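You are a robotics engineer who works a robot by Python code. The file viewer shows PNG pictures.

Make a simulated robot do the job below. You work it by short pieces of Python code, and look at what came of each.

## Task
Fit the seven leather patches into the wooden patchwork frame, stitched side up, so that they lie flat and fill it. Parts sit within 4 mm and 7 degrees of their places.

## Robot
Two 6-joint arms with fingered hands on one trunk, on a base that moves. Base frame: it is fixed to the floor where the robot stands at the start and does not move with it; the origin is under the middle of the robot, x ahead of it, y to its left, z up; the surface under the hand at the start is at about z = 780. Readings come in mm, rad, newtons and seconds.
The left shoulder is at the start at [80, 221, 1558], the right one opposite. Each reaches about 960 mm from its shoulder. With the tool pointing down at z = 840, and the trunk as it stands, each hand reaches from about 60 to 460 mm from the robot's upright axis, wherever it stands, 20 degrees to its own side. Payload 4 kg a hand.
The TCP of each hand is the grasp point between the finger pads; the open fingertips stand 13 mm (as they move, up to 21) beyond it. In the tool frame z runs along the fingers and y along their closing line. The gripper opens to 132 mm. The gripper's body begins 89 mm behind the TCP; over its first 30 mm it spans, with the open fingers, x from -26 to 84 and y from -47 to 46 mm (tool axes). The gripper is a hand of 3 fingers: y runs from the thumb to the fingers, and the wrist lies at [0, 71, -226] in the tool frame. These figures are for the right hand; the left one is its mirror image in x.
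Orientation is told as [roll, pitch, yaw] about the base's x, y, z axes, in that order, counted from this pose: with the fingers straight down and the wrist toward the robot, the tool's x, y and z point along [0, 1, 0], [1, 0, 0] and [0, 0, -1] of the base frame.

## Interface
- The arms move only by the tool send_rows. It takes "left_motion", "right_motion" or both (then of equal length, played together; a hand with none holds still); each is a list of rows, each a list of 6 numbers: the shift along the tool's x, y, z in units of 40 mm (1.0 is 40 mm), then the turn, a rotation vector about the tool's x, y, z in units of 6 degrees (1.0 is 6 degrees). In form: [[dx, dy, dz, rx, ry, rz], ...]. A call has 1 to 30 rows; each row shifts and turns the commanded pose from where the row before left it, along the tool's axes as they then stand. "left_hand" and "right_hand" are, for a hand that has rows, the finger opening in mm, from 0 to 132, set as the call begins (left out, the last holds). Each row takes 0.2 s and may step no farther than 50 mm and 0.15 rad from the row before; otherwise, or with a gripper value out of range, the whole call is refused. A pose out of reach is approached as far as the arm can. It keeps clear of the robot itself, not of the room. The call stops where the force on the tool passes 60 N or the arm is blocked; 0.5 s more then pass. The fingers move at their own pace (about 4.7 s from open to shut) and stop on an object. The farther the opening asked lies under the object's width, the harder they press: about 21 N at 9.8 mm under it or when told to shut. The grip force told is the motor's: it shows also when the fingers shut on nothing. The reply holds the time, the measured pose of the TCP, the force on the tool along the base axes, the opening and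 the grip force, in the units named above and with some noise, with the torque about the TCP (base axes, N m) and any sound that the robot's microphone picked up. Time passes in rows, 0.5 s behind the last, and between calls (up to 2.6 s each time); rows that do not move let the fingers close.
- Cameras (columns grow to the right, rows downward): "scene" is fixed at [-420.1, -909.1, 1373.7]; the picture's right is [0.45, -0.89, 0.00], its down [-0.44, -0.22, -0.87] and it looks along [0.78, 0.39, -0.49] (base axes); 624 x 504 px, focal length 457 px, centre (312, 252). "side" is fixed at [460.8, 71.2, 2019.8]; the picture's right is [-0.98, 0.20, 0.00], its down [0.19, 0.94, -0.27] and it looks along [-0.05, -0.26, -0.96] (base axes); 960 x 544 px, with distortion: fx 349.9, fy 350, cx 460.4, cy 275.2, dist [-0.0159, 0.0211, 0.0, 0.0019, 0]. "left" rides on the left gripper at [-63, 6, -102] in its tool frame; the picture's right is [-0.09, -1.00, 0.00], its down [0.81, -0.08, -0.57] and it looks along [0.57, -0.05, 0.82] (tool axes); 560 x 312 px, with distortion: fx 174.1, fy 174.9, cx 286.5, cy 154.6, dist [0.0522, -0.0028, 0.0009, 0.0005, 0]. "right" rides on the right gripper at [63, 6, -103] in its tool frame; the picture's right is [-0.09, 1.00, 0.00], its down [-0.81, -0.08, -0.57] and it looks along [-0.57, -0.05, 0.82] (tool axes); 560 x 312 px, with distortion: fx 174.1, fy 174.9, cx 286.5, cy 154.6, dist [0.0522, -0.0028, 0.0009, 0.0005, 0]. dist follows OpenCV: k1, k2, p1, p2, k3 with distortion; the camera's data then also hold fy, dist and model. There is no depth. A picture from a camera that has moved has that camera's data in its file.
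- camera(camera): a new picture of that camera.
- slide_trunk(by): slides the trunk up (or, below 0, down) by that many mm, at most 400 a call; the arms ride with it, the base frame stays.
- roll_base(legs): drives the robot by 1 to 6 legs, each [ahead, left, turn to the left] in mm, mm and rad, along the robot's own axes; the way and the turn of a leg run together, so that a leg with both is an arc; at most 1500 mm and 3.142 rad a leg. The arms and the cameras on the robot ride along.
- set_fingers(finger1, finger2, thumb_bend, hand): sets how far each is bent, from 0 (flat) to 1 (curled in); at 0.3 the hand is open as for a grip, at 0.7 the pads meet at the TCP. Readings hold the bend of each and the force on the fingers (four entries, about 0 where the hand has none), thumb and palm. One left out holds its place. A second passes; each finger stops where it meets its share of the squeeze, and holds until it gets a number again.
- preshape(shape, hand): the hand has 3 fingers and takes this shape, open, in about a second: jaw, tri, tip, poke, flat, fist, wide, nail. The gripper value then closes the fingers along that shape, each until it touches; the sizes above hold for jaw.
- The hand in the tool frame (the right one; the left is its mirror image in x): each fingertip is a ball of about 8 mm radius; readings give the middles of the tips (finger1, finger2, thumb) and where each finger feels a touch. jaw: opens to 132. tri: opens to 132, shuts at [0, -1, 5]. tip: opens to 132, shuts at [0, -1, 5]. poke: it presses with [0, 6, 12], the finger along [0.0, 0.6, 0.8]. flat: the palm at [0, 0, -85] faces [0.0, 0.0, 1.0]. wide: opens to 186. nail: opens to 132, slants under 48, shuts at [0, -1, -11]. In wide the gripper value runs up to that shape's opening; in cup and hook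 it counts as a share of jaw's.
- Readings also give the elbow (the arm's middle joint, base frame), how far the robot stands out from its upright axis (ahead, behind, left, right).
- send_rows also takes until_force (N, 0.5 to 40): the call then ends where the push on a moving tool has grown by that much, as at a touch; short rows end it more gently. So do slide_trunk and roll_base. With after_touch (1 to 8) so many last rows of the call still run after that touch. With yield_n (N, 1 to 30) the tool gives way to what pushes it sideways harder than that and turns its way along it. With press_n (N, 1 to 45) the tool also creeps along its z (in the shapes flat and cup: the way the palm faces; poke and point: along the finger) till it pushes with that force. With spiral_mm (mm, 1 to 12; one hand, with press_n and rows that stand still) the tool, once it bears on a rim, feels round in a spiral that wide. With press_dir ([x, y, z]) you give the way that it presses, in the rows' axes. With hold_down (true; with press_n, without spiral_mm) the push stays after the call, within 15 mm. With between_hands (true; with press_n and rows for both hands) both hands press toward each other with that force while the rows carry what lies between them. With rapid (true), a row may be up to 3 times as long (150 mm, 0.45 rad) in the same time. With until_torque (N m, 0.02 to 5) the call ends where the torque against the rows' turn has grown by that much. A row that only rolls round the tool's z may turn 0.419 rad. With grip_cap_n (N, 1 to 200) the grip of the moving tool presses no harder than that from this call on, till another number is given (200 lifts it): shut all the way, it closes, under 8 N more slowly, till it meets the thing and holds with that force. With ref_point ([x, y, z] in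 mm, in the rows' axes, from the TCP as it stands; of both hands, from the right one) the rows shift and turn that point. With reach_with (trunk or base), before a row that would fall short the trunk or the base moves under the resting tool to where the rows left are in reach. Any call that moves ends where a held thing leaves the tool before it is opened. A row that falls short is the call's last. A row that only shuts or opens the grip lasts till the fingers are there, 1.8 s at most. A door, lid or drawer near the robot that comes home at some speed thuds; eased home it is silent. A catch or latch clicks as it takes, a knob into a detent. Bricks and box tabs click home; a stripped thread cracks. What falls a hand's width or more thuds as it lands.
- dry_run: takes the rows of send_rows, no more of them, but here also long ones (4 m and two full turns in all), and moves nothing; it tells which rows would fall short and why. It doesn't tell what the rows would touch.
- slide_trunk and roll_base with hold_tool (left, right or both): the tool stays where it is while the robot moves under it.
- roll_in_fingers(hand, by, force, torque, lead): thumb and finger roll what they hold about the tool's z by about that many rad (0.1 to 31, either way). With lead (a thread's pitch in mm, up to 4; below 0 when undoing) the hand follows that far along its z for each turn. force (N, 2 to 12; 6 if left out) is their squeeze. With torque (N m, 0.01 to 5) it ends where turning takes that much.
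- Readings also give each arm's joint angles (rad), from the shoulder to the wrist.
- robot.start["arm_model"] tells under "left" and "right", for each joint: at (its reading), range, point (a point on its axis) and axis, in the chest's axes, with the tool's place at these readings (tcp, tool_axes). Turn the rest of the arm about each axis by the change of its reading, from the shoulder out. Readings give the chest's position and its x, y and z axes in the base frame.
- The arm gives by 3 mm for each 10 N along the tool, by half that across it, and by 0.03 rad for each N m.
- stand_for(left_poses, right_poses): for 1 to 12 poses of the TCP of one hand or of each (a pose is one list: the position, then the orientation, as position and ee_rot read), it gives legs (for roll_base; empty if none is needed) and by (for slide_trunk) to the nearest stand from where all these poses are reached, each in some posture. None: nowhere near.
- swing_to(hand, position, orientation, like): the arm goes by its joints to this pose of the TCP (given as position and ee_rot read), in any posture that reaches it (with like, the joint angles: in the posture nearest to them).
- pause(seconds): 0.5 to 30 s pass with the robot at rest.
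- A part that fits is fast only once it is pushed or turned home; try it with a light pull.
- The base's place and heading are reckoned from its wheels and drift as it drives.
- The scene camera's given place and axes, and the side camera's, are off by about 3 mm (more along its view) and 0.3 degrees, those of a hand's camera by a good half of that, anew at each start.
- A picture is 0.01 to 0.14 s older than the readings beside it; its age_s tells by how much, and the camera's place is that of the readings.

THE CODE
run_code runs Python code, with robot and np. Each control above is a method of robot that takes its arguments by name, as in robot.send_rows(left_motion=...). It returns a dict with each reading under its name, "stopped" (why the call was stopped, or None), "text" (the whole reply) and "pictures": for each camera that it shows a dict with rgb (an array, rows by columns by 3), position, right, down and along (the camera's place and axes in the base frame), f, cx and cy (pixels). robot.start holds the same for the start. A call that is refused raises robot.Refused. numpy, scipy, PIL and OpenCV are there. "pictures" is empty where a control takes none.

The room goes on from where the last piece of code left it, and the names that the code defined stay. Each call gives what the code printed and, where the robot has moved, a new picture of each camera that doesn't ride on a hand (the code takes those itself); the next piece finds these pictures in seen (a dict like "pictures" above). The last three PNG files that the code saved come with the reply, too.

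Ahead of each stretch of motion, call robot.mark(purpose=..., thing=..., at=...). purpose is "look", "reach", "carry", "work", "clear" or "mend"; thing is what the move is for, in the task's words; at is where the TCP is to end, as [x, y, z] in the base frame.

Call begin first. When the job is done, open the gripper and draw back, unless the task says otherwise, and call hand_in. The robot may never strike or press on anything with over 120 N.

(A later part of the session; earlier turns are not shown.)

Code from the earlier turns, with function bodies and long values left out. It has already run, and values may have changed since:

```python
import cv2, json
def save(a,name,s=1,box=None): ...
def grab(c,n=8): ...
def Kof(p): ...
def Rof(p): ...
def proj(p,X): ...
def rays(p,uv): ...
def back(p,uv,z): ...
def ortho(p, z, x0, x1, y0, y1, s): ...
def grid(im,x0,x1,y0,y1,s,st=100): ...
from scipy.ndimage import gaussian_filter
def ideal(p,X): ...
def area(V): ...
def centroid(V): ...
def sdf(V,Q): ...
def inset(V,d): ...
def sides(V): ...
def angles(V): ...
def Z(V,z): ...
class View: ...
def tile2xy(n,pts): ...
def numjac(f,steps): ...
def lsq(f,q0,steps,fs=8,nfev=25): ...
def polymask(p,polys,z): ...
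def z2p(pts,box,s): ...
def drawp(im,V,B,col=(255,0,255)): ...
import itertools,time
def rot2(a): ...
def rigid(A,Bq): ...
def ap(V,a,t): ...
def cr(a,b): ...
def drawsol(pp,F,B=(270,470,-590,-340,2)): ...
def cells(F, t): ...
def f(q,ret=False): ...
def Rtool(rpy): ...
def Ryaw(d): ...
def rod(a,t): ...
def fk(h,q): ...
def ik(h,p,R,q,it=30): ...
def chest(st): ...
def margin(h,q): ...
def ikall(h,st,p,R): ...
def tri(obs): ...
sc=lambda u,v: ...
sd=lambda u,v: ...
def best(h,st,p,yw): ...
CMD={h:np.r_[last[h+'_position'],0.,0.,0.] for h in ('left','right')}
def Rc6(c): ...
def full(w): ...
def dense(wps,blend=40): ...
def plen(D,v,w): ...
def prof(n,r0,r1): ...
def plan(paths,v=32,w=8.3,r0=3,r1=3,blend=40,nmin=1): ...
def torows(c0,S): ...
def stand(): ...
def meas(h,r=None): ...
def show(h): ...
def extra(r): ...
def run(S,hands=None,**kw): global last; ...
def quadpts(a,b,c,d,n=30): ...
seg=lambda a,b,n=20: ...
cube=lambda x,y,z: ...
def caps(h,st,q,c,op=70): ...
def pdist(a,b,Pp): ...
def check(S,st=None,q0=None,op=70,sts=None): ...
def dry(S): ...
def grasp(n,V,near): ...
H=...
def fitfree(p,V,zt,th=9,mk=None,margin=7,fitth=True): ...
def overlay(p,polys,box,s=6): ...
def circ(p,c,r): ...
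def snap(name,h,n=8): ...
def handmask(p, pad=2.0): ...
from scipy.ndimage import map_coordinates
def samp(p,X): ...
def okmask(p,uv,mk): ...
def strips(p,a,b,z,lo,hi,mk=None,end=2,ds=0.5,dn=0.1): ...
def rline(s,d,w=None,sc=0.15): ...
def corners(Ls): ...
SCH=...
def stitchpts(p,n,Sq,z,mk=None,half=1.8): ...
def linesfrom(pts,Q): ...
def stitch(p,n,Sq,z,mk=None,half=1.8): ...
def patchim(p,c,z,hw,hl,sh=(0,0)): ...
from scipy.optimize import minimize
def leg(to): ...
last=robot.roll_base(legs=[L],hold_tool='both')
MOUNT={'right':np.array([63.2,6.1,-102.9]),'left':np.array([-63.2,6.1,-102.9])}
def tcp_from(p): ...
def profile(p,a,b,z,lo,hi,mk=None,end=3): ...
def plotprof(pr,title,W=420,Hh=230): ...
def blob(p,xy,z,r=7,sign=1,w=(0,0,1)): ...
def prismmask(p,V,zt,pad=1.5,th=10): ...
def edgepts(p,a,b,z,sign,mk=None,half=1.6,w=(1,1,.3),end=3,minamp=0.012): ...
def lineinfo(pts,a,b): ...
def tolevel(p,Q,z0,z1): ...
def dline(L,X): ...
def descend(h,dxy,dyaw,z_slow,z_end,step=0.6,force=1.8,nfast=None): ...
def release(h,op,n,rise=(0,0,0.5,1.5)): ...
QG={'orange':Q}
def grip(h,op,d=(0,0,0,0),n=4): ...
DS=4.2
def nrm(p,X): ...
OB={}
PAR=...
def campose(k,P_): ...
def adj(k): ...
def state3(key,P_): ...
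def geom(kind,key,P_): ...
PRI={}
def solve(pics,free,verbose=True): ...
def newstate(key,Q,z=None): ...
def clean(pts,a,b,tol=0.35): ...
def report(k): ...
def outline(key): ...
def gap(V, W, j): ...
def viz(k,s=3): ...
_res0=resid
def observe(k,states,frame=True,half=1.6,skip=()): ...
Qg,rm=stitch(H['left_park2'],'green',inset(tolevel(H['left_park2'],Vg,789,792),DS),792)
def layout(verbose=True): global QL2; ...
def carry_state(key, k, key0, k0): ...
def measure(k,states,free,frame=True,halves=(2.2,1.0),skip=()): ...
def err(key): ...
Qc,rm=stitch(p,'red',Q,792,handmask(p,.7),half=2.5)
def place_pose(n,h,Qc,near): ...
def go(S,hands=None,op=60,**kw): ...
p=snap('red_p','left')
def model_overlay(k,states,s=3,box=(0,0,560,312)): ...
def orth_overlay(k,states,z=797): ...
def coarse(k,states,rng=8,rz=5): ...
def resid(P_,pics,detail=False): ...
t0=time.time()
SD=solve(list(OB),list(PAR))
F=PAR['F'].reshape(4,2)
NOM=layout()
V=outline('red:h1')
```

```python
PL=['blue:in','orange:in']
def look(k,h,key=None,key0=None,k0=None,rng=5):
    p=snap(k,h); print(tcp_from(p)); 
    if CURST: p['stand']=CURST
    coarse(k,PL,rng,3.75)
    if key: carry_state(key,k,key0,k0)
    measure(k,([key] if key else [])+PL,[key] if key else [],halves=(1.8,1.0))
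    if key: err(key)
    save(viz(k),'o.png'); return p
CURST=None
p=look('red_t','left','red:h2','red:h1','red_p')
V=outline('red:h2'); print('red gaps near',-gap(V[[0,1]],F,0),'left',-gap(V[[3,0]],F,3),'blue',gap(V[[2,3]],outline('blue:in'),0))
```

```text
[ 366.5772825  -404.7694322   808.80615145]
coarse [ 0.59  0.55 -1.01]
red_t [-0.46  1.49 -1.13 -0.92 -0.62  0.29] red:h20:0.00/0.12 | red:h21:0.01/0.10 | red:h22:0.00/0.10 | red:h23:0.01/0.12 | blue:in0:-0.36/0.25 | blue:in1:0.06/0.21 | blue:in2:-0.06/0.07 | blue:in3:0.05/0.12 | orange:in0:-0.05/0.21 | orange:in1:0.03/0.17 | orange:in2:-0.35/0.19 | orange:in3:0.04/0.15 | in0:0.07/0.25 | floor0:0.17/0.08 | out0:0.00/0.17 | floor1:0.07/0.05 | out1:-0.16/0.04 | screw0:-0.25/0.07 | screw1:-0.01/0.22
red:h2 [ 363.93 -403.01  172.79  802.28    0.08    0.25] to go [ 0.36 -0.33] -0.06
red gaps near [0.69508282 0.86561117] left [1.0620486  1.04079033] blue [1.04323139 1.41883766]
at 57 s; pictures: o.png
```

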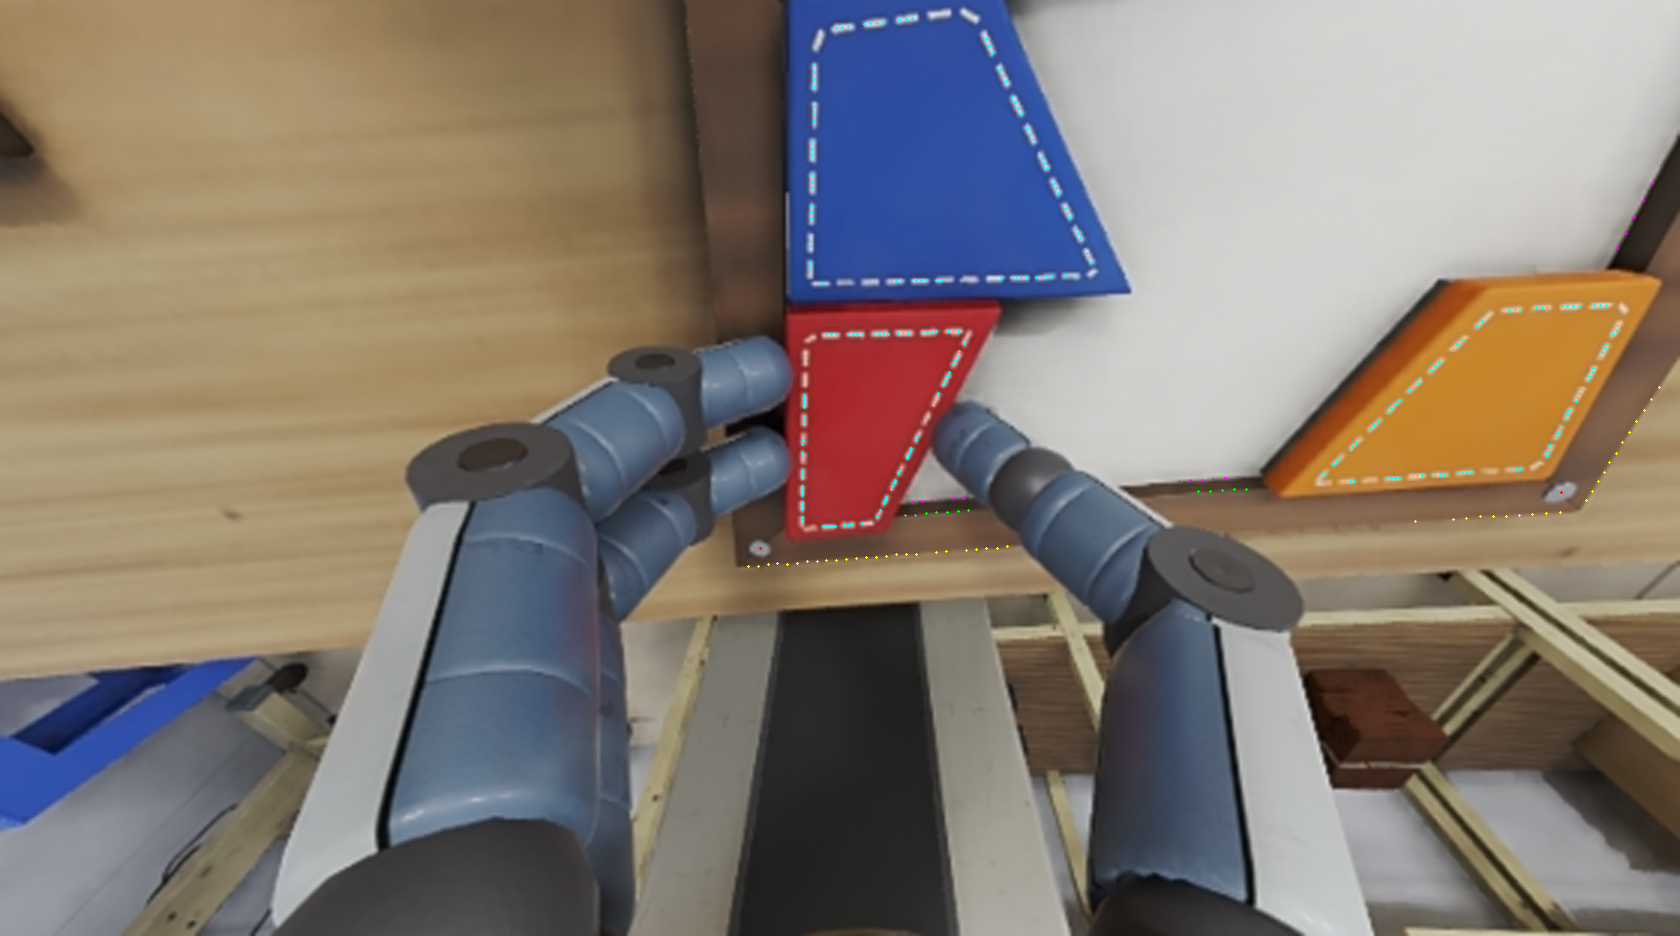

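```python
CMD['left'][2]=807.6
release('left',70,'red',(0,0.3,1.5,5,12,19,24,26))
```

```text
left t 60.0 stop None cmd [ 368.1 -403.2  833.6   64.     0.     0. ] meas [ 368.   -405.8   834.8    64.     -0.1     0.05] F [-0.3, 0.3, 0.6] open 69.7 gf 0.1 [0.0, 0.0, 0.0, 0.0, 0.0, 0.0] tips [[-12.8, 42.9, 4.9], [12.2, 42.4, 5.2], [-0.2, -43.5, 4.4]] q [-0.799, -0.25, 0.0, 1.555, 0.686, -0.974, 1.89]
at 60 s; pictures: scene, side
```

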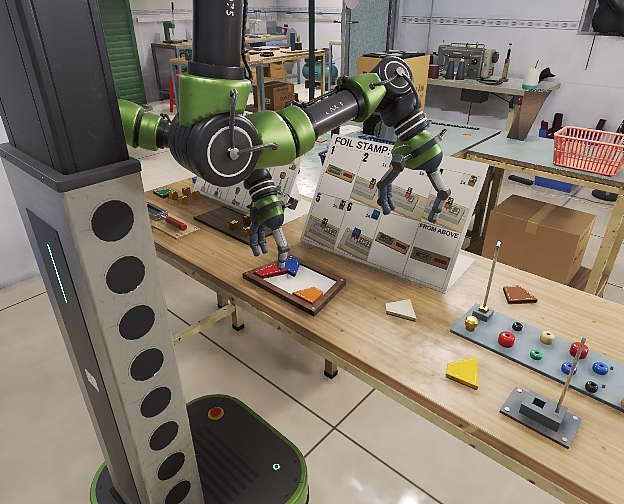

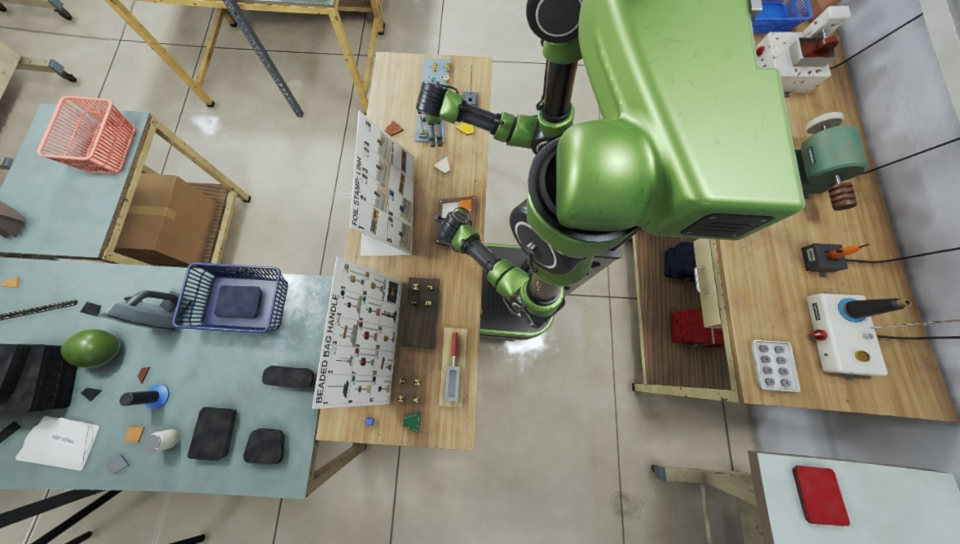

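```python
def fresh(tag):
    # let every placed patch take a new pose from now on
    global PL
    N=[]
    for s in PL:
        k=s.split(':')[0]+':in'+tag; PAR[k]=PAR[s][:3].copy(); N.append(k)
    PL=N
p=snap('red_r','left'); print(tcp_from(p)); coarse('red_r',PL,5,3.75)
PAR['red:in']=PAR['red:h2'][:3].copy(); PAR['blue:in2']=PAR['blue:in'].copy(); PL=['blue:in2','orange:in','red:in']
measure('red_r',PL,['blue:in2','red:in'],halves=(1.8,1.0))
measure('red_t',['red:h2','blue:in2','orange:in'],['red:h2'],halves=(1.5,1.0))
SD=solve(list(OB),list(PAR)); F=PAR['F'].reshape(4,2); print(sides(F),PAR['zp'],PAR['zt']); NOM=layout()
for k in PL+['blue:in','red:h1','red:h2']: err(k)
for k in ('red_p','red_t','red_r'): report(k)
save(viz('red_r'),'o.png')
Qg4=Qg+[-1,-3]
for i in range(2): Qg4,rm=stitch(H['left_park4'],'green',Qg4,792,half=2.5)
print(Qg4.round(1).tolist(),sides(Qg4).round(1),rm)
g,yw,w,m=grasp('green',inset(Qg4,-DS),163); print(g,yw,w,m)
c=CMD['left']
S=plan({'left':[(c[0]+8,c[1]+25,858,c[3]+4),(478,-135,875,115),(g[0]-3,g[1]-5,865,yw),(g[0],g[1],796.5,yw)]},v=38,blend=40,r0=2,r1=6); check(S,op=70); dry(S)
```

```text
[ 366.63217718 -403.46190929  834.11240579]
coarse [ 0.59 -1.1  -0.95]
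red_r [ 1.36 -1.29 -1.01  0.04 -0.04 -0.02] blue:in20:-0.00/0.14 | blue:in21:0.03/0.09 | blue:in22:-0.01/0.09 | blue:in23:0.05/0.20 | orange:in0:-0.04/0.22 | orange:in1:0.07/0.21 | orange:in2:0.02/0.18 | orange:in3:0.01/0.12 | red:in0:-0.14/0.20 | red:in1:-0.05/0.11 | red:in2:-0.05/0.08 | red:in3:-0.07/0.13 | in0:-0.09/0.16 | floor0:0.15/0.10 | out0:0.17/0.16 | in1:0.22/0.06 | floor1:-0.05/0.06 | out1:-0.24/0.06 | screw0:0.25/0.12 | screw1:-0.00/0.05
red_t [ 1.08  0.36 -0.93 -0.23 -0.02 -0.02] red:h20:0.02/0.12 | red:h21:-0.00/0.09 | red:h22:0.00/0.09 | red:h23:-0.00/0.12 | blue:in20:-0.00/0.11 | blue:in21:0.00/0.07 | blue:in22:-0.02/0.06 | blue:in23:-0.02/0.21 | orange:in0:-0.02/0.20 | orange:in1:0.10/0.15 | orange:in2:0.00/0.20 | orange:in3:0.01/0.14 | in0:-0.09/0.19 | floor0:0.03/0.13 | out0:0.02/0.15 | floor1:-0.05/0.05 | out1:-0.24/0.04 | screw0:0.28/0.28 | screw1:-0.06/0.05
cost 327.4 3717
[191.02942457 112.49359223 150.54385844 112.99676302] [799.43987368] [791.64385247]
layout [0.571 0.451 0.149 0.52  0.68  0.269 0.421 0.82  0.429 0.606 0.21  0.744 0.588 0.732 0.04 ] 0.14246770344337845
blue:in2 [ 412.85 -434.03  -12.15] to go [-0.47  0.62] 0.21
orange:in [ 323.73 -535.08    3.35] to go [ 0.44 -0.29] -0.25
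red:in [ 364.91 -403.61  171.56] to go [-0.67  0.61] 0.62
blue:in [ 412.   -433.69  -12.38] to go [0.38 0.27] 0.35
red:h1 [ 364.33 -403.78  172.46  819.27   -1.24    0.83] to go [-0.1   0.78] 0.11
red:h2 [ 365.19 -403.14  172.27  803.52   -0.13    0.72] to go [-0.96  0.14] 0.22
red_p [ 1.41 -0.99 -0.48  0.28  0.27  0.02] red:h10:-0.02/0.20 | red:h11:-0.02/0.08 | red:h12:0.02/0.12 | red:h13:-0.02/0.10 | blue:in0:-0.02/0.13 | blue:in1:-0.02/0.09 | blue:in2:-0.02/0.08 | blue:in3:-0.01/0.15 | orange:in0:-0.01/0.19 | orange:in1:0.03/0.16 | orange:in2:-0.00/0.15 | orange:in3:0.03/0.10 | in0:-0.13/0.15 | floor0:0.08/0.11 | out0:0.11/0.14 | in1:0.23/0.06 | floor1:-0.02/0.07 | out1:-0.19/0.08 | screw1:-0.02/0.10
red_t [ 0.57  0.51 -0.24 -0.2   0.    0.03] red:h20:0.02/0.12 | red:h21:-0.01/0.09 | red:h22:0.00/0.10 | red:h23:-0.00/0.12 | blue:in20:-0.02/0.11 | blue:in21:-0.00/0.07 | blue:in22:-0.01/0.05 | blue:in23:-0.02/0.15 | orange:in0:-0.01/0.20 | orange:in1:0.06/0.15 | orange:in2:-0.02/0.20 | orange:in3:0.01/0.14 | in0:-0.07/0.20 | floor0:0.05/0.12 | out0:0.04/0.15 | floor1:-0.02/0.06 | out1:-0.13/0.04 | screw0:0.07/0.07 | screw1:-0.08/0.11
red_r [ 0.81 -1.04 -0.39  0.03 -0.06 -0.01] blue:in20:-0.03/0.14 | blue:in21:0.02/0.09 | blue:in22:-0.02/0.09 | blue:in23:0.03/0.14 | orange:in0:-0.04/0.21 | orange:in1:0.03/0.20 | orange:in2:-0.02/0.18 | orange:in3:0.03/0.11 | red:in0:-0.05/0.20 | red:in1:0.00/0.10 | red:in2:-0.01/0.08 | red:in3:-0.01/0.13 | in0:-0.12/0.16 | floor0:0.14/0.10 | out0:0.15/0.16 | in1:0.22/0.06 | floor1:-0.04/0.06 | out1:-0.16/0.06 | screw0:0.10/0.11 | screw1:-0.01/0.01
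[[668.9, 172.3], [673.7, 194.2], [635.5, 222.3], [619.6, 169.3]] [22.5 47.4 55.4 49.4] [0.24, 0.15, 0.11, 0.09]
[649.39373293 189.28173304] 163.24146480585046 53.98038738057556 9
left rows 24 joint margin (0.59, 2, 23) max dq 0.18 clear {'letters': (33, 'th', 17), 'holder': (37, 'f2', 11), 'bead': (50, 'th', 22)}
arm-arm (199, 'wrist', 'fore', 0)
left hand would fall short: row 9, 10, 11, 12, 13, 14, 15, 16, 17, 18, 19, 20, 21, 22, 23, 24 (row 9: the arm would meet the robot's body; short by 19.0 mm and 0.052 rad; another posture of the arm reaches the last pose; with reach_with the robot looks for a place from which the rows are in reach)
left fingertips at the last pose, as now bent (base frame): [[612.0, 211.0, 789.0], [605.0, 188.0, 789.0], [692.0, 174.0, 790.0]]
at 60 s; pictures: scene, side, o.png
```

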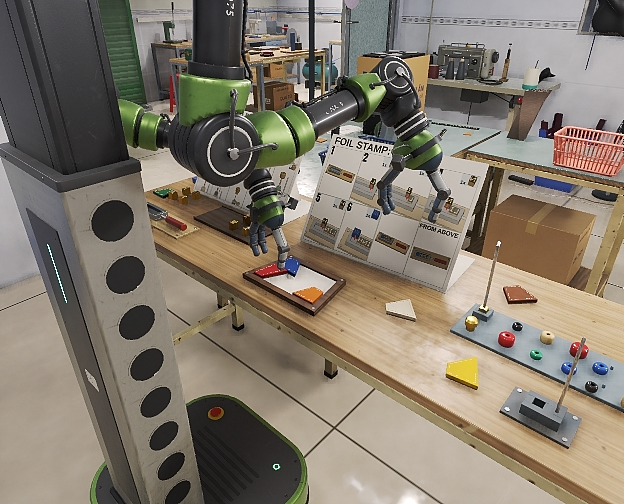

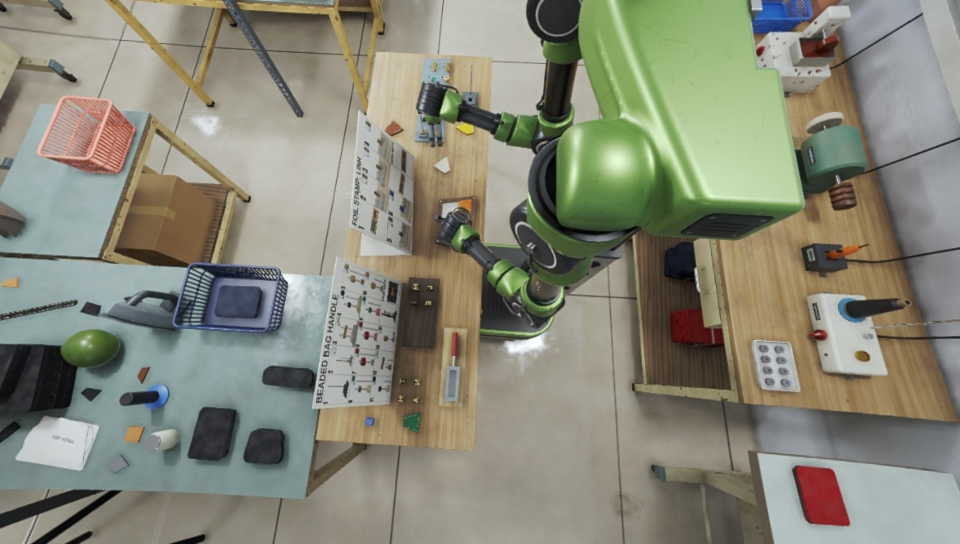

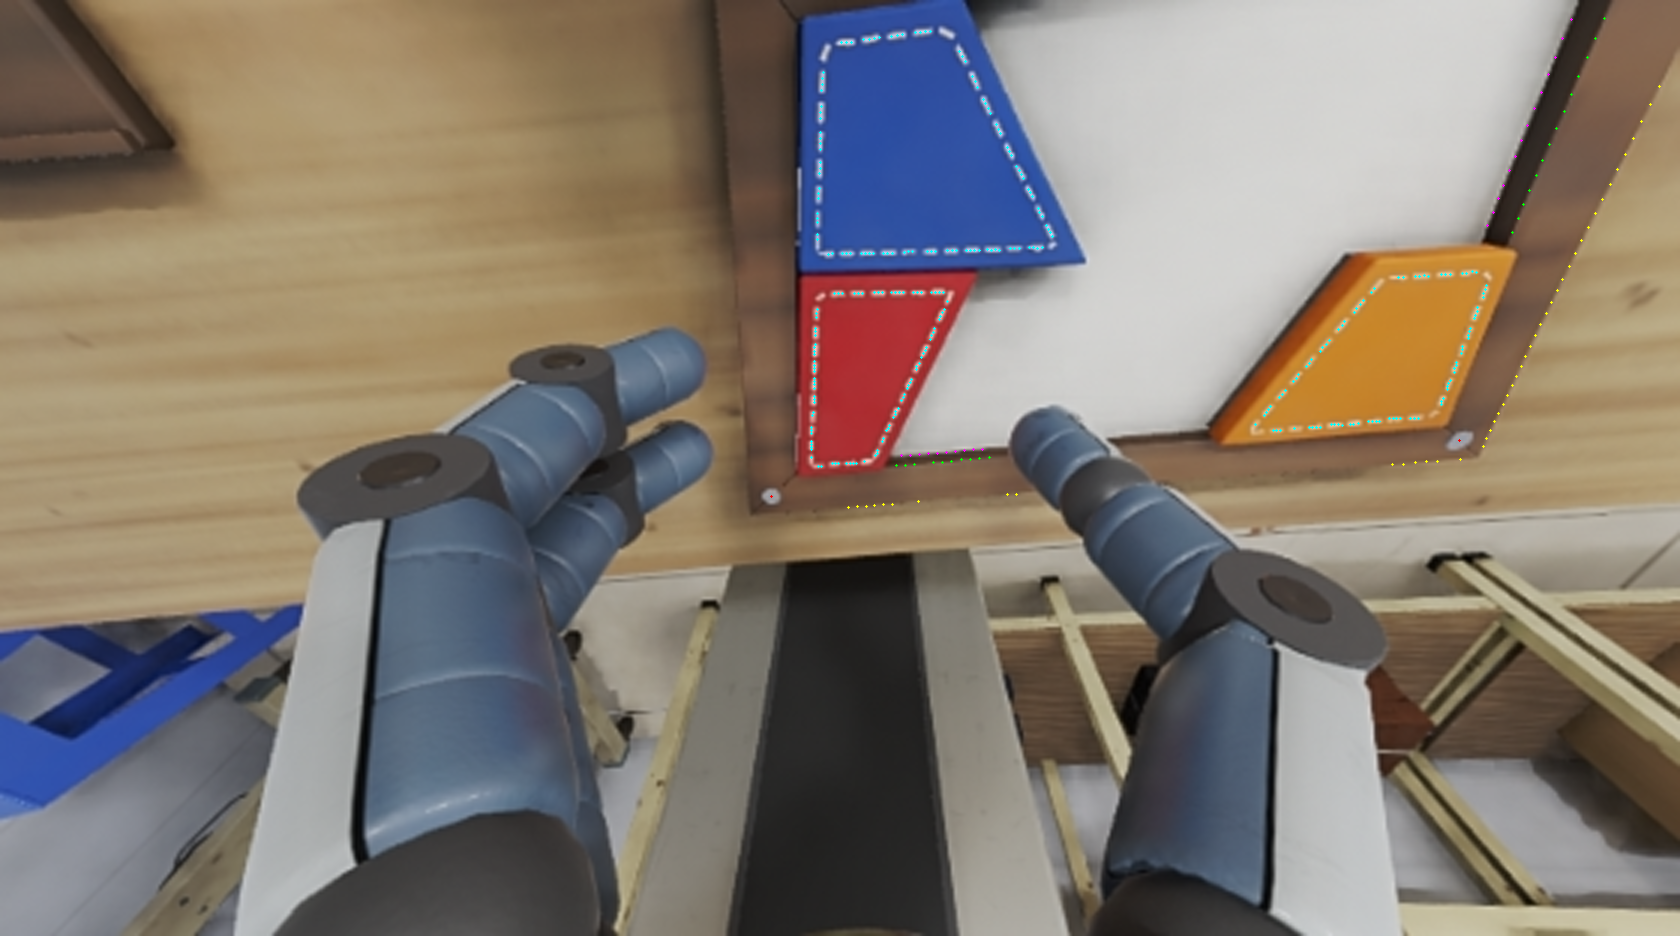

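```python
g=g+[0.5,2.5]
robot.mark(purpose='reach',thing='green leather patch',at=[float(g[0]),float(g[1]),796.5])
S=plan({'left':[(c[0]+20,c[1]+25,860,c[3]+3),(530,-150,875,100),(g[0]-3,g[1]-5,865,yw),(g[0],g[1],796.5,yw)]},v=36,blend=40,r0=2,r1=6)
go(S,op=70)
```

```text
left rows 25 joint margin (0.58, 2, 24) max dq 0.15 clear {'letters': (30, 'th', 7), 'bead': (52, 'th', 23)}
arm-arm (200, 'wrist', 'fore', 0)
left t 66.1 stop None cmd [649.9 191.8 796.5 163.2   0.    0. ] meas [652.7  189.1  794.1  163.01  -0.33   0.1 ] F [0.1, -0.2, 0.1] open 69.7 gf 0.0 [0.1, 0.1, 0.1, 0.1, 0.0, 0.1] tips [[-12.8, 42.9, 4.9], [12.2, 42.4, 5.2], [-0.2, -43.5, 4.4]] q [1.073, 0.346, 0.0, 0.728, 0.822, -0.901, 1.576]
at 66 s; pictures: scene, side
```

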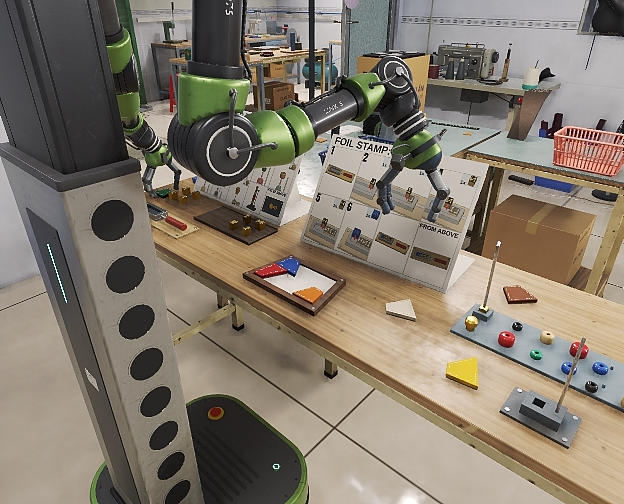

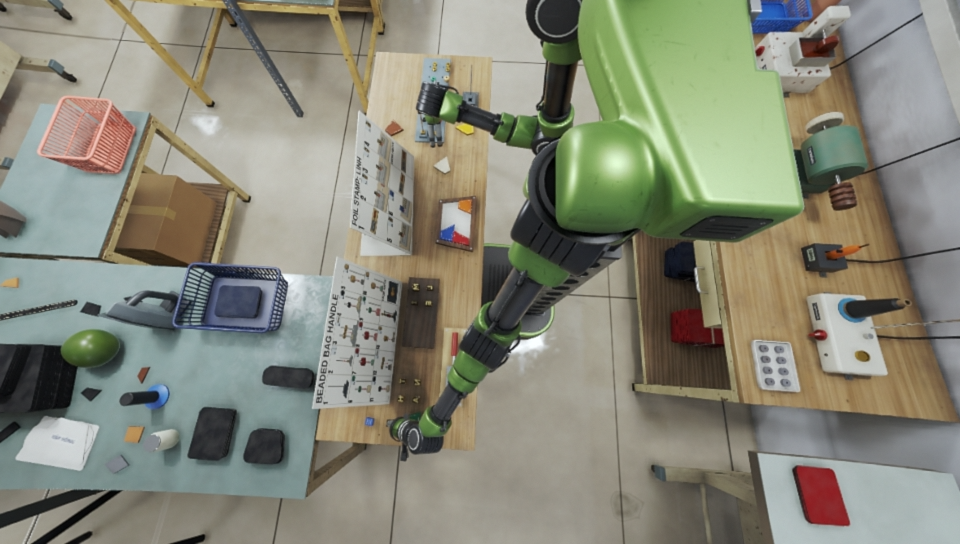

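```python
def atgrasp(n,h,Q0,half=3.5):
    k=n+'_g'; p=snap(k,h); 
    if CURST: p['stand']=CURST
    PAR['cam_'+k]=np.zeros(6); pa=adj(k); mk=handmask(pa,.7)
    PAR['shape_'+n]=(Q0-Q0.mean(0)).ravel(); PRI['shape_'+n]=PAR['shape_'+n].copy(); newstate(n+':tab',Q0); coarse(k,[n+':tab'],9,0); d=PAR['cam_'+k][:2].copy(); PAR['cam_'+k][:]=0
    zt=PAR['zt'][0]; Q,rm=stitch(pa,n,Q0-d,zt,mk,half=2.5); del PAR['shape_'+n]; newstate(n+':tab',Q); observe(k,[n+':tab'],False,1.0); QG[n]=Q
    Sn=inset(NOM[n],DS); print(Q.round(2).tolist(),sides(Q).round(2),angles(Q).round(2),rm,'\nnominal',sides(Sn).round(2),angles(Sn).round(2),'scale',np.sqrt(area(Q)/area(Sn)).round(4))
    tc=pa['position']-Rtool(pa['rot'])@(MOUNT[h]+PAR['mpos_'+h]); g2,yw2,w,m=grasp(n,inset(Q,-DS),CMD[h][3]); ywn=np.degrees(pa['rot'][2]); dy=(yw2-ywn+180)%360-180
    print('tcp',tc.round(1),'to go',(g2-tc[:2]).round(2),round(dy,2),'w',round(w,1),m)
    save(overlay(pa,[(Z(Q,zt),(255,0,255))],(170,30,410,200),6),'hands.png'); return Q,g2-tc[:2],dy
a,t=rigid(inset(NOM['green'],DS),Qg4)
Q,dg,dy=atgrasp('green','left',ap(inset(NOM['green'],DS),a,t))
```

```text
coarse [0.14 0.25 0.3 ]
[[668.43, 172.1], [673.46, 195.22], [635.7, 221.35], [619.69, 169.31]] [23.66 45.91 54.45 48.83] [105.55 112.42  72.42  69.61] [0.09, 0.06, 0.05, 0.08] 
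nominal [23.45 46.08 54.26 48.72] [105.62 112.35  72.2   69.84] scale 1.0022
tcp [650.9 190.4 795.8] to go [-1.66 -1.31] -0.11 w 53.3 9
at 66 s; pictures: hands.png
```

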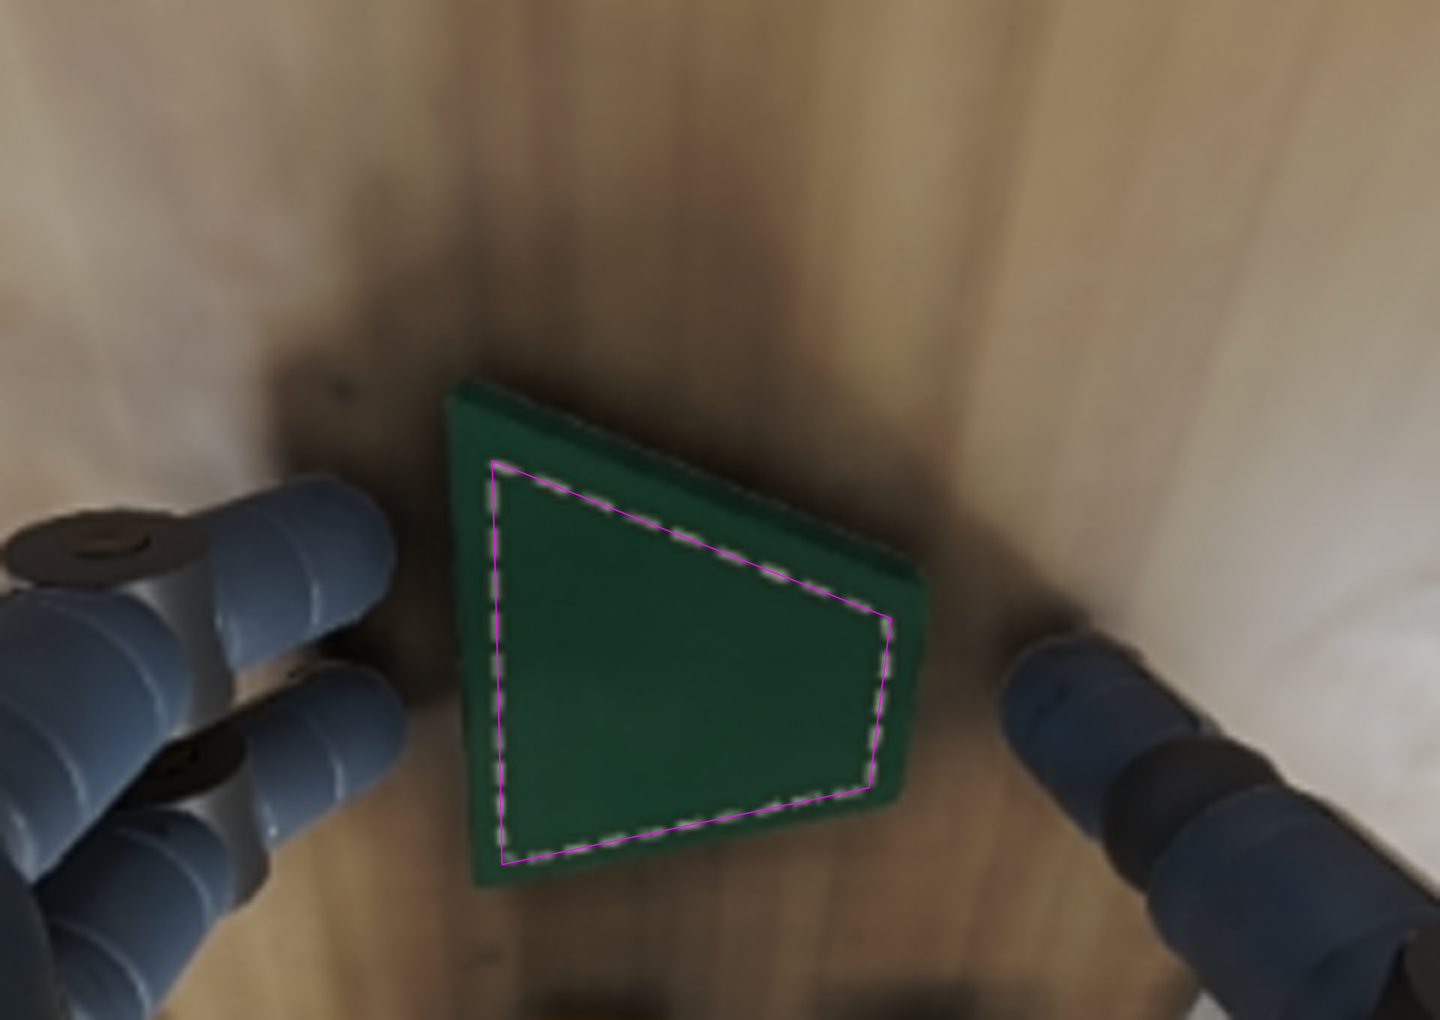

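```python
def realtcp(k):
    PAR.setdefault('cam_'+k,np.zeros(6)); pa=adj(k); h=pa['hand']; return pa['position']-Rtool(pa['rot'])@(MOUNT[h]+PAR['mpos_'+h])
def after_grip(n,h,near,off):
    k=n+'_c'; p=snap(k,h)
    if CURST: p['stand']=CURST
    PAR['cam_'+k]=np.zeros(6); pa=adj(k); zt=PAR['zt'][0]; Qc,rm=stitch(pa,n,QG[n],zt,handmask(pa,.7),half=2.8); print((Qc-QG[n]).round(1).tolist(),last.get(h+'_touch'))
    newstate(n+':h0',Qc,zt); a,t=rigid(inset(Qc,-DS),NOM[n]); yw=CMD[h][3]+np.degrees(a)
    return ap(realtcp(k)[:2],a,t)+off,near+(yw-near+180)%360-180
grip('left',42,(-1.4,-1.0,0.7,0))
t_,ywt=after_grip('green','left',-20,(1.6,1.7)); print(t_,ywt); c=CMD['left'].copy()
if last['left_finger_force']>5 and last['left_opening']>47:
    robot.mark(purpose='carry',thing='green leather patch',at=[float(t_[0]),float(t_[1]),807.0])
    S=plan({'left':[(c[0],c[1],858,c[3]-3),(525,-150,868,70),(t_[0],t_[1],850,ywt),(t_[0],t_[1],819.5,ywt)]},v=44,w=8.4,blend=35,r0=2,r1=3)
    go(S,op=54)
```

```text
left t 67.1 stop None cmd [648.5 190.8 797.2 163.2   0.    0. ] meas [649.5  187.5  794.7  163.01  -0.33   0.1 ] F [-0.3, -0.3, 0.4] open 49.7 gf 8.0 [3.7, 3.7, 0.0, 0.0, 7.3, 0.1] tips [[-11.7, 32.9, 5.2], [12.9, 34.5, 4.8], [0.7, -33.1, 3.8]] q [1.073, 0.337, 0.0, 0.742, 0.82, -0.904, 1.578]
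[[-1.4, -2.0], [-1.1, -2.1], [-1.0, -1.3], [-1.2, -1.3]] [[-10.1, 26.8, 5.1], [11.7, 28.0, 5.7], [0.0, -26.3, 3.8]]
[ 339.21031198 -489.11267896] -18.367217917405924
left rows 28 joint margin (0.26, 4, 24) max dq 0.17 clear {'bead': (59, 'th', 0), 'letters': (21, 'f1', 17)}
arm-arm (95, 'wrist', 'fore', 25)
left t 74.0 stop None cmd [ 339.2 -489.1  819.5  -18.4    0.     0. ] meas [ 340.2  -491.6   820.    -18.16   -0.06    0.2 ] F [-0.2, -0.7, 0.1] open 49.8 gf 7.7 [3.9, 4.0, 0.0, 0.1, 7.8, 0.1] tips [[-11.7, 32.9, 5.2], [12.9, 34.5, 4.8], [0.7, -33.1, 3.8]] q [-0.974, 0.22, 0.0, 0.997, 0.546, -1.665, 0.855]
at 74 s; pictures: scene, side
```

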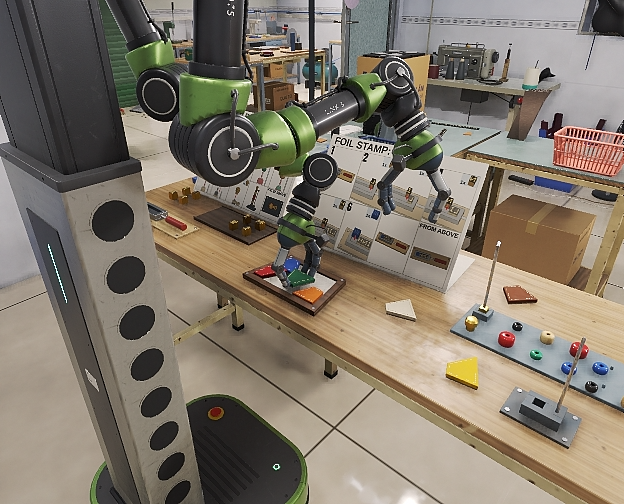

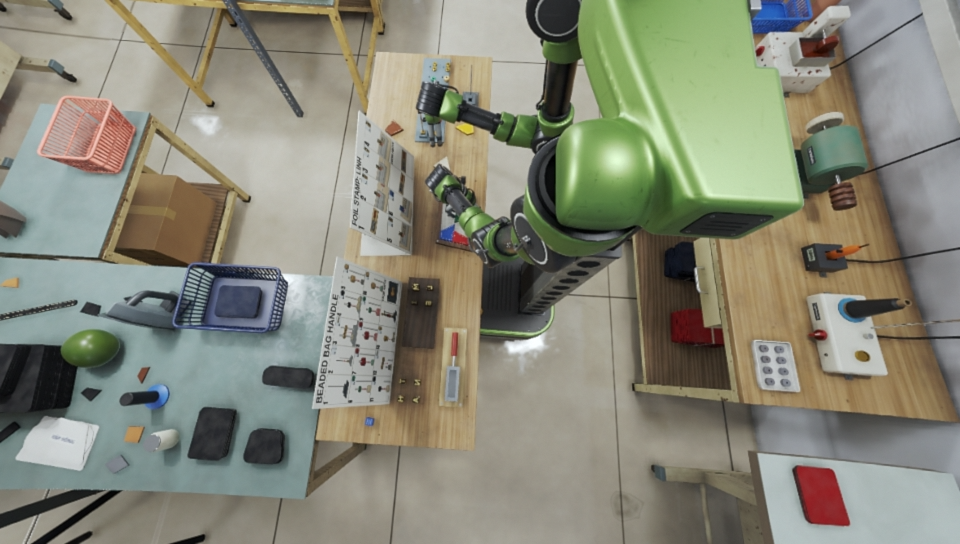

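```python
p=look('green_p','left','green:h1','green:h0','green_c')
def allsolve():
    global F,NOM,SD
    used={o[1] for k in OB for o in OB[k]}
    free=[k for k in PAR if (':' not in k or k in used) and (not k.startswith('cam_') or k[4:] in OB)]
    SD=solve(list(OB),free); F=PAR['F'].reshape(4,2); print(sides(F).round(2),PAR['zp'].round(2),PAR['zt'].round(2)); NOM=layout()
    for k in PL: err(k)
def cur(n): return outline([k for k in PL if k.startswith(n)][0])
for k,sts_ in [('left_park2',['red:tab','green:tab']),('left_park4',['red:tab','green:tab'])]:
    observe(k,sts_,False,3.0)
allsolve(); err('green:h1'); print(SD['green:h1'].round(2))
V=outline('green:h1'); print(sides(V).round(2),sides(NOM['green']).round(2),'gaps near',-gap(V[[0,1]],F,0),'orange',gap(V[[1,2]],cur('orange'),3),'blue',gap(cur('blue')[[1]],V,2))
```

```text
[ 337.54663287 -491.04680288  820.09256947]
coarse [3.71 0.12 0.58]
green_p [ 4.04  0.11  0.45 -0.04 -0.26  0.11] green:h10:0.00/0.14 | green:h11:0.00/0.10 | green:h12:0.01/0.11 | green:h13:0.00/0.15 | blue:in20:-0.28/0.10 | blue:in21:-0.03/0.15 | blue:in23:-0.03/0.18 | orange:in0:0.06/0.13 | orange:in1:-0.08/0.12 | orange:in2:0.06/0.09 | orange:in3:-0.18/0.13 | red:in0:0.02/0.19 | red:in1:0.07/0.16 | red:in2:-0.03/0.17 | red:in3:-0.02/0.15 | in0:0.24/0.15 | out0:0.10/0.24 | in2:0.38/0.10 | floor2:-0.19/0.14 | out2:-0.09/0.08 | out3:0.06/0.09 | screw0:0.01/0.04 | screw2:-0.16/0.19 | floor0:0.07/0.12 | floor1:-0.10/0.13
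green:h1 [ 341.89 -490.56  311.51  816.5    -1.76   -0.03] to go [-3.89  0.44] -0.75
cost 404.6 4418
[191.31 112.67 150.65 113.11] [799.44] [791.63]
layout [0.572 0.451 0.149 0.52  0.681 0.269 0.42  0.821 0.428 0.606 0.21  0.744 0.584 0.731 0.017] 0.1332850438335053
blue:in2 [ 412.89 -433.93  -12.26] to go [-0.62  0.77] 0.25
orange:in [ 323.54 -534.97    3.44] to go [ 0.39 -0.31] -0.29
red:in [ 364.82 -403.41  171.66] to go [-0.73  0.72] 0.54
green:h1 [ 341.76 -490.3   311.34  816.31   -1.3    -0.02] to go [-3.95  0.36] -0.63
[2.6  2.63 8.14 0.49 0.95 0.69]
[29.64 54.68 66.36 58.17] [29.61 54.71 66.32 58.05] gaps near [4.96293557 5.43723952] orange [3.17361897 3.50638736] blue [-1.73450696]
at 74 s; pictures: o.png
```

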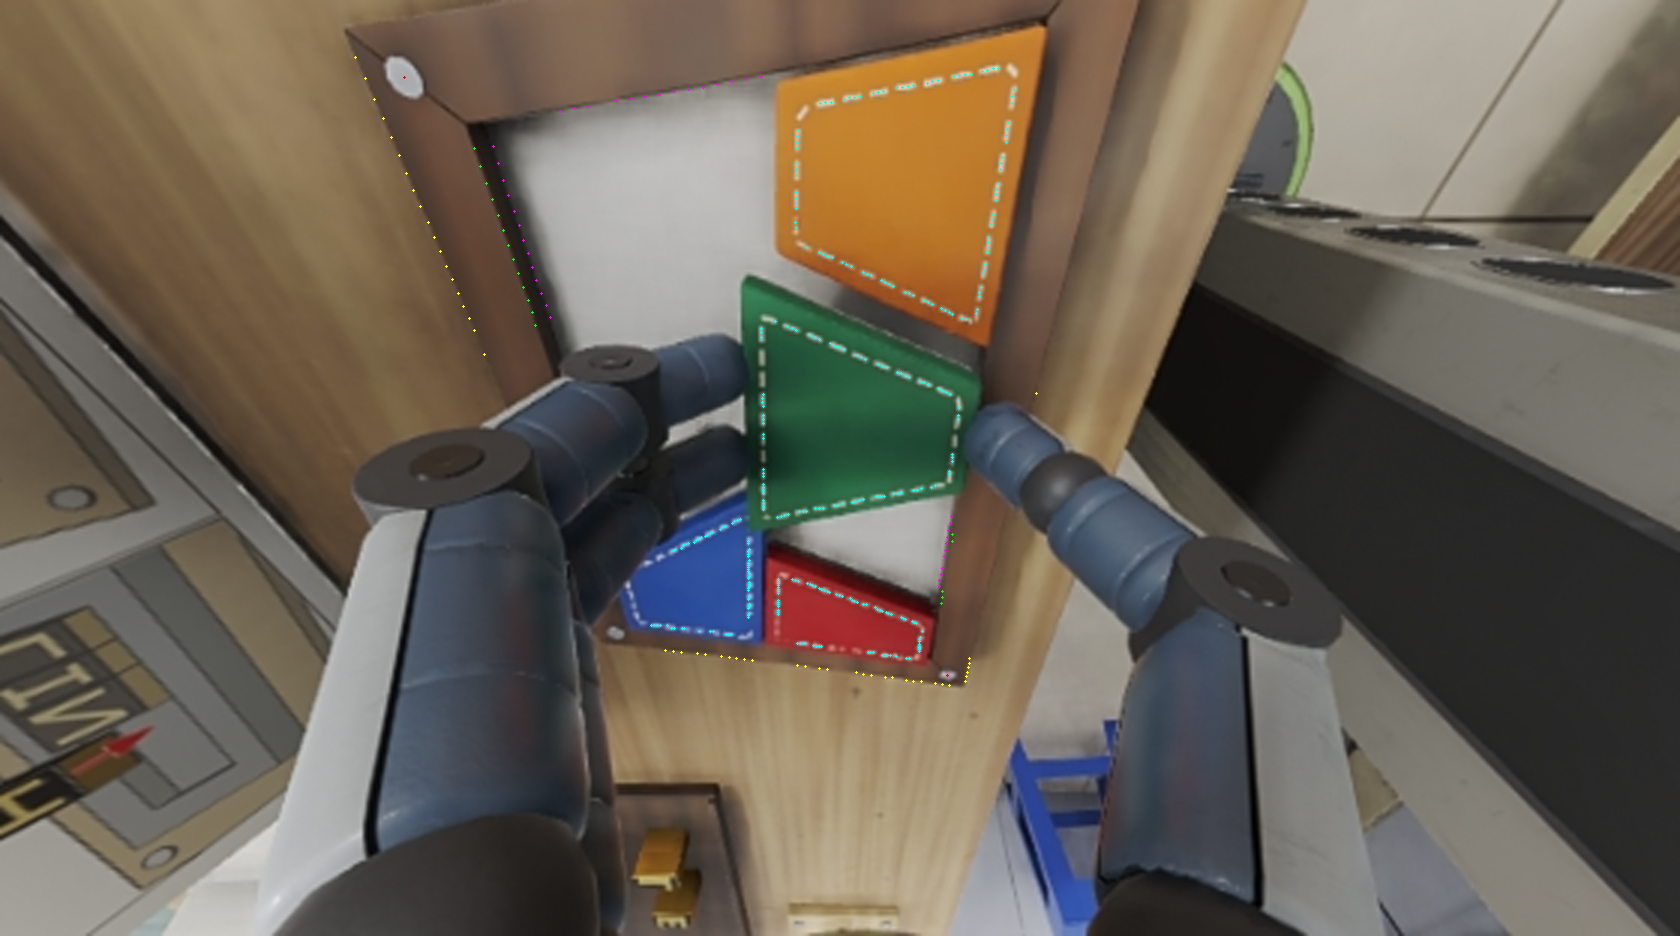

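```python
descend('left',np.array([-4.05,-0.15]),-0.6,815.8,803,step=0.9,nfast=3); print(last.get('left_touch'))
```

```text
left t 77.6 stop stopped in row 16 (left hand): the force on the tool changed by as much as was asked; the commanded pose now lies on the row's line, as far along as the tool got cmd [ 335.  -491.   807.4  -18.7    0.1    0.3] meas [ 335.   -491.    807.4   -18.68    0.15    0.25] F [-0.3, 0.2, -0.5] open 49.7 gf 8.0 [3.7, 3.6, 0.0, 0.0, 7.5, 0.0] tips [[-11.7, 32.9, 5.2], [11.7, 32.5, 5.0], [0.7, -33.1, 3.8]] q [-0.984, 0.239, 0.0, 0.927, 0.546, -1.625, 0.833]
[[-11.0, 27.1, 5.0], [12.3, 27.0, 5.4], [0.0, -27.0, 4.8]]
at 78 s; pictures: scene, side
```

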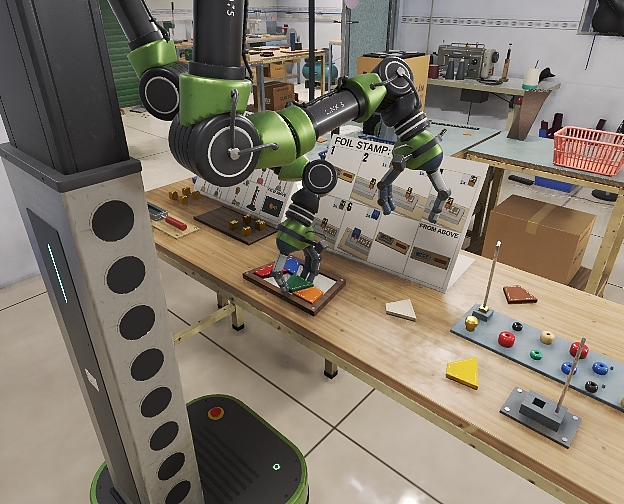

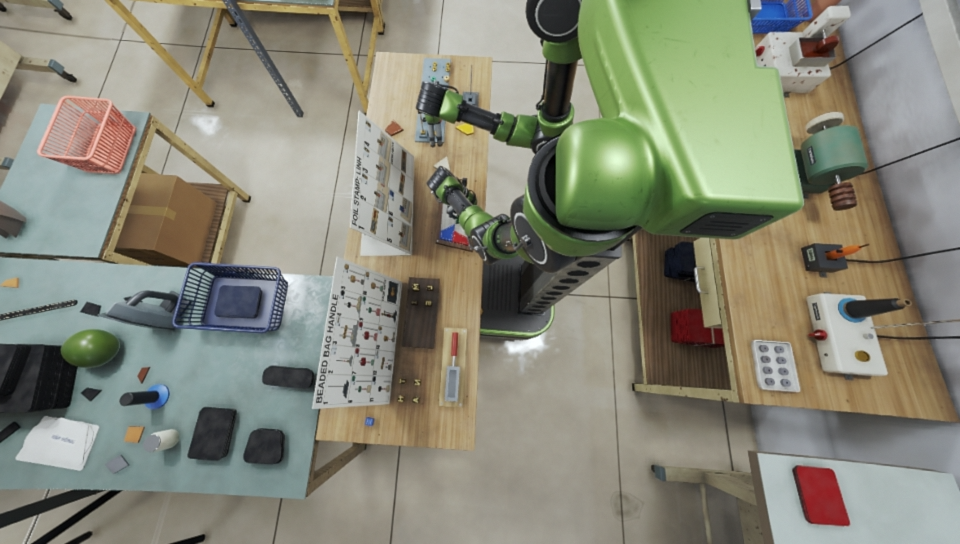

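```python
p=look('green_t','left','green:h2','green:h1','green_p',rng=6)
V=outline('green:h2'); print('gaps near',-gap(V[[0,1]],F,0),'orange',gap(V[[1,2]],cur('orange'),3),'blue',gap(cur('blue')[[1]],V,2))
```

```text
[ 334.00739427 -490.71302519  809.39503677]
coarse [ 2.61  0.44 -1.44]
green_t [ 2.76  0.69 -1.18 -0.26 -0.14  0.  ] green:h20:0.01/0.12 | green:h21:-0.00/0.11 | green:h22:0.00/0.02 | green:h23:-0.01/0.16 | blue:in20:0.14/0.19 | blue:in21:-0.11/0.16 | blue:in23:0.03/0.16 | orange:in0:0.06/0.09 | orange:in1:0.08/0.13 | orange:in2:0.07/0.13 | orange:in3:-0.23/0.13 | red:in0:-0.07/0.18 | red:in1:-0.03/0.15 | red:in2:0.32/0.07 | red:in3:-0.12/0.15 | out0:0.20/0.60 | in2:0.38/0.05 | floor2:-0.04/0.12 | out2:-0.18/0.12 | out3:0.07/0.12 | screw0:0.09/0.14 | screw2:-0.42/0.22 | floor0:-0.09/0.15 | floor1:-0.64/0.09
green:h2 [ 337.08 -489.8   309.73  804.36   -0.22   -1.08] to go [ 0.72 -0.14] 0.29
gaps near [0.57139066 0.56985682] orange [1.08786316 0.54278766] blue [2.30569273]
at 78 s; pictures: o.png
```

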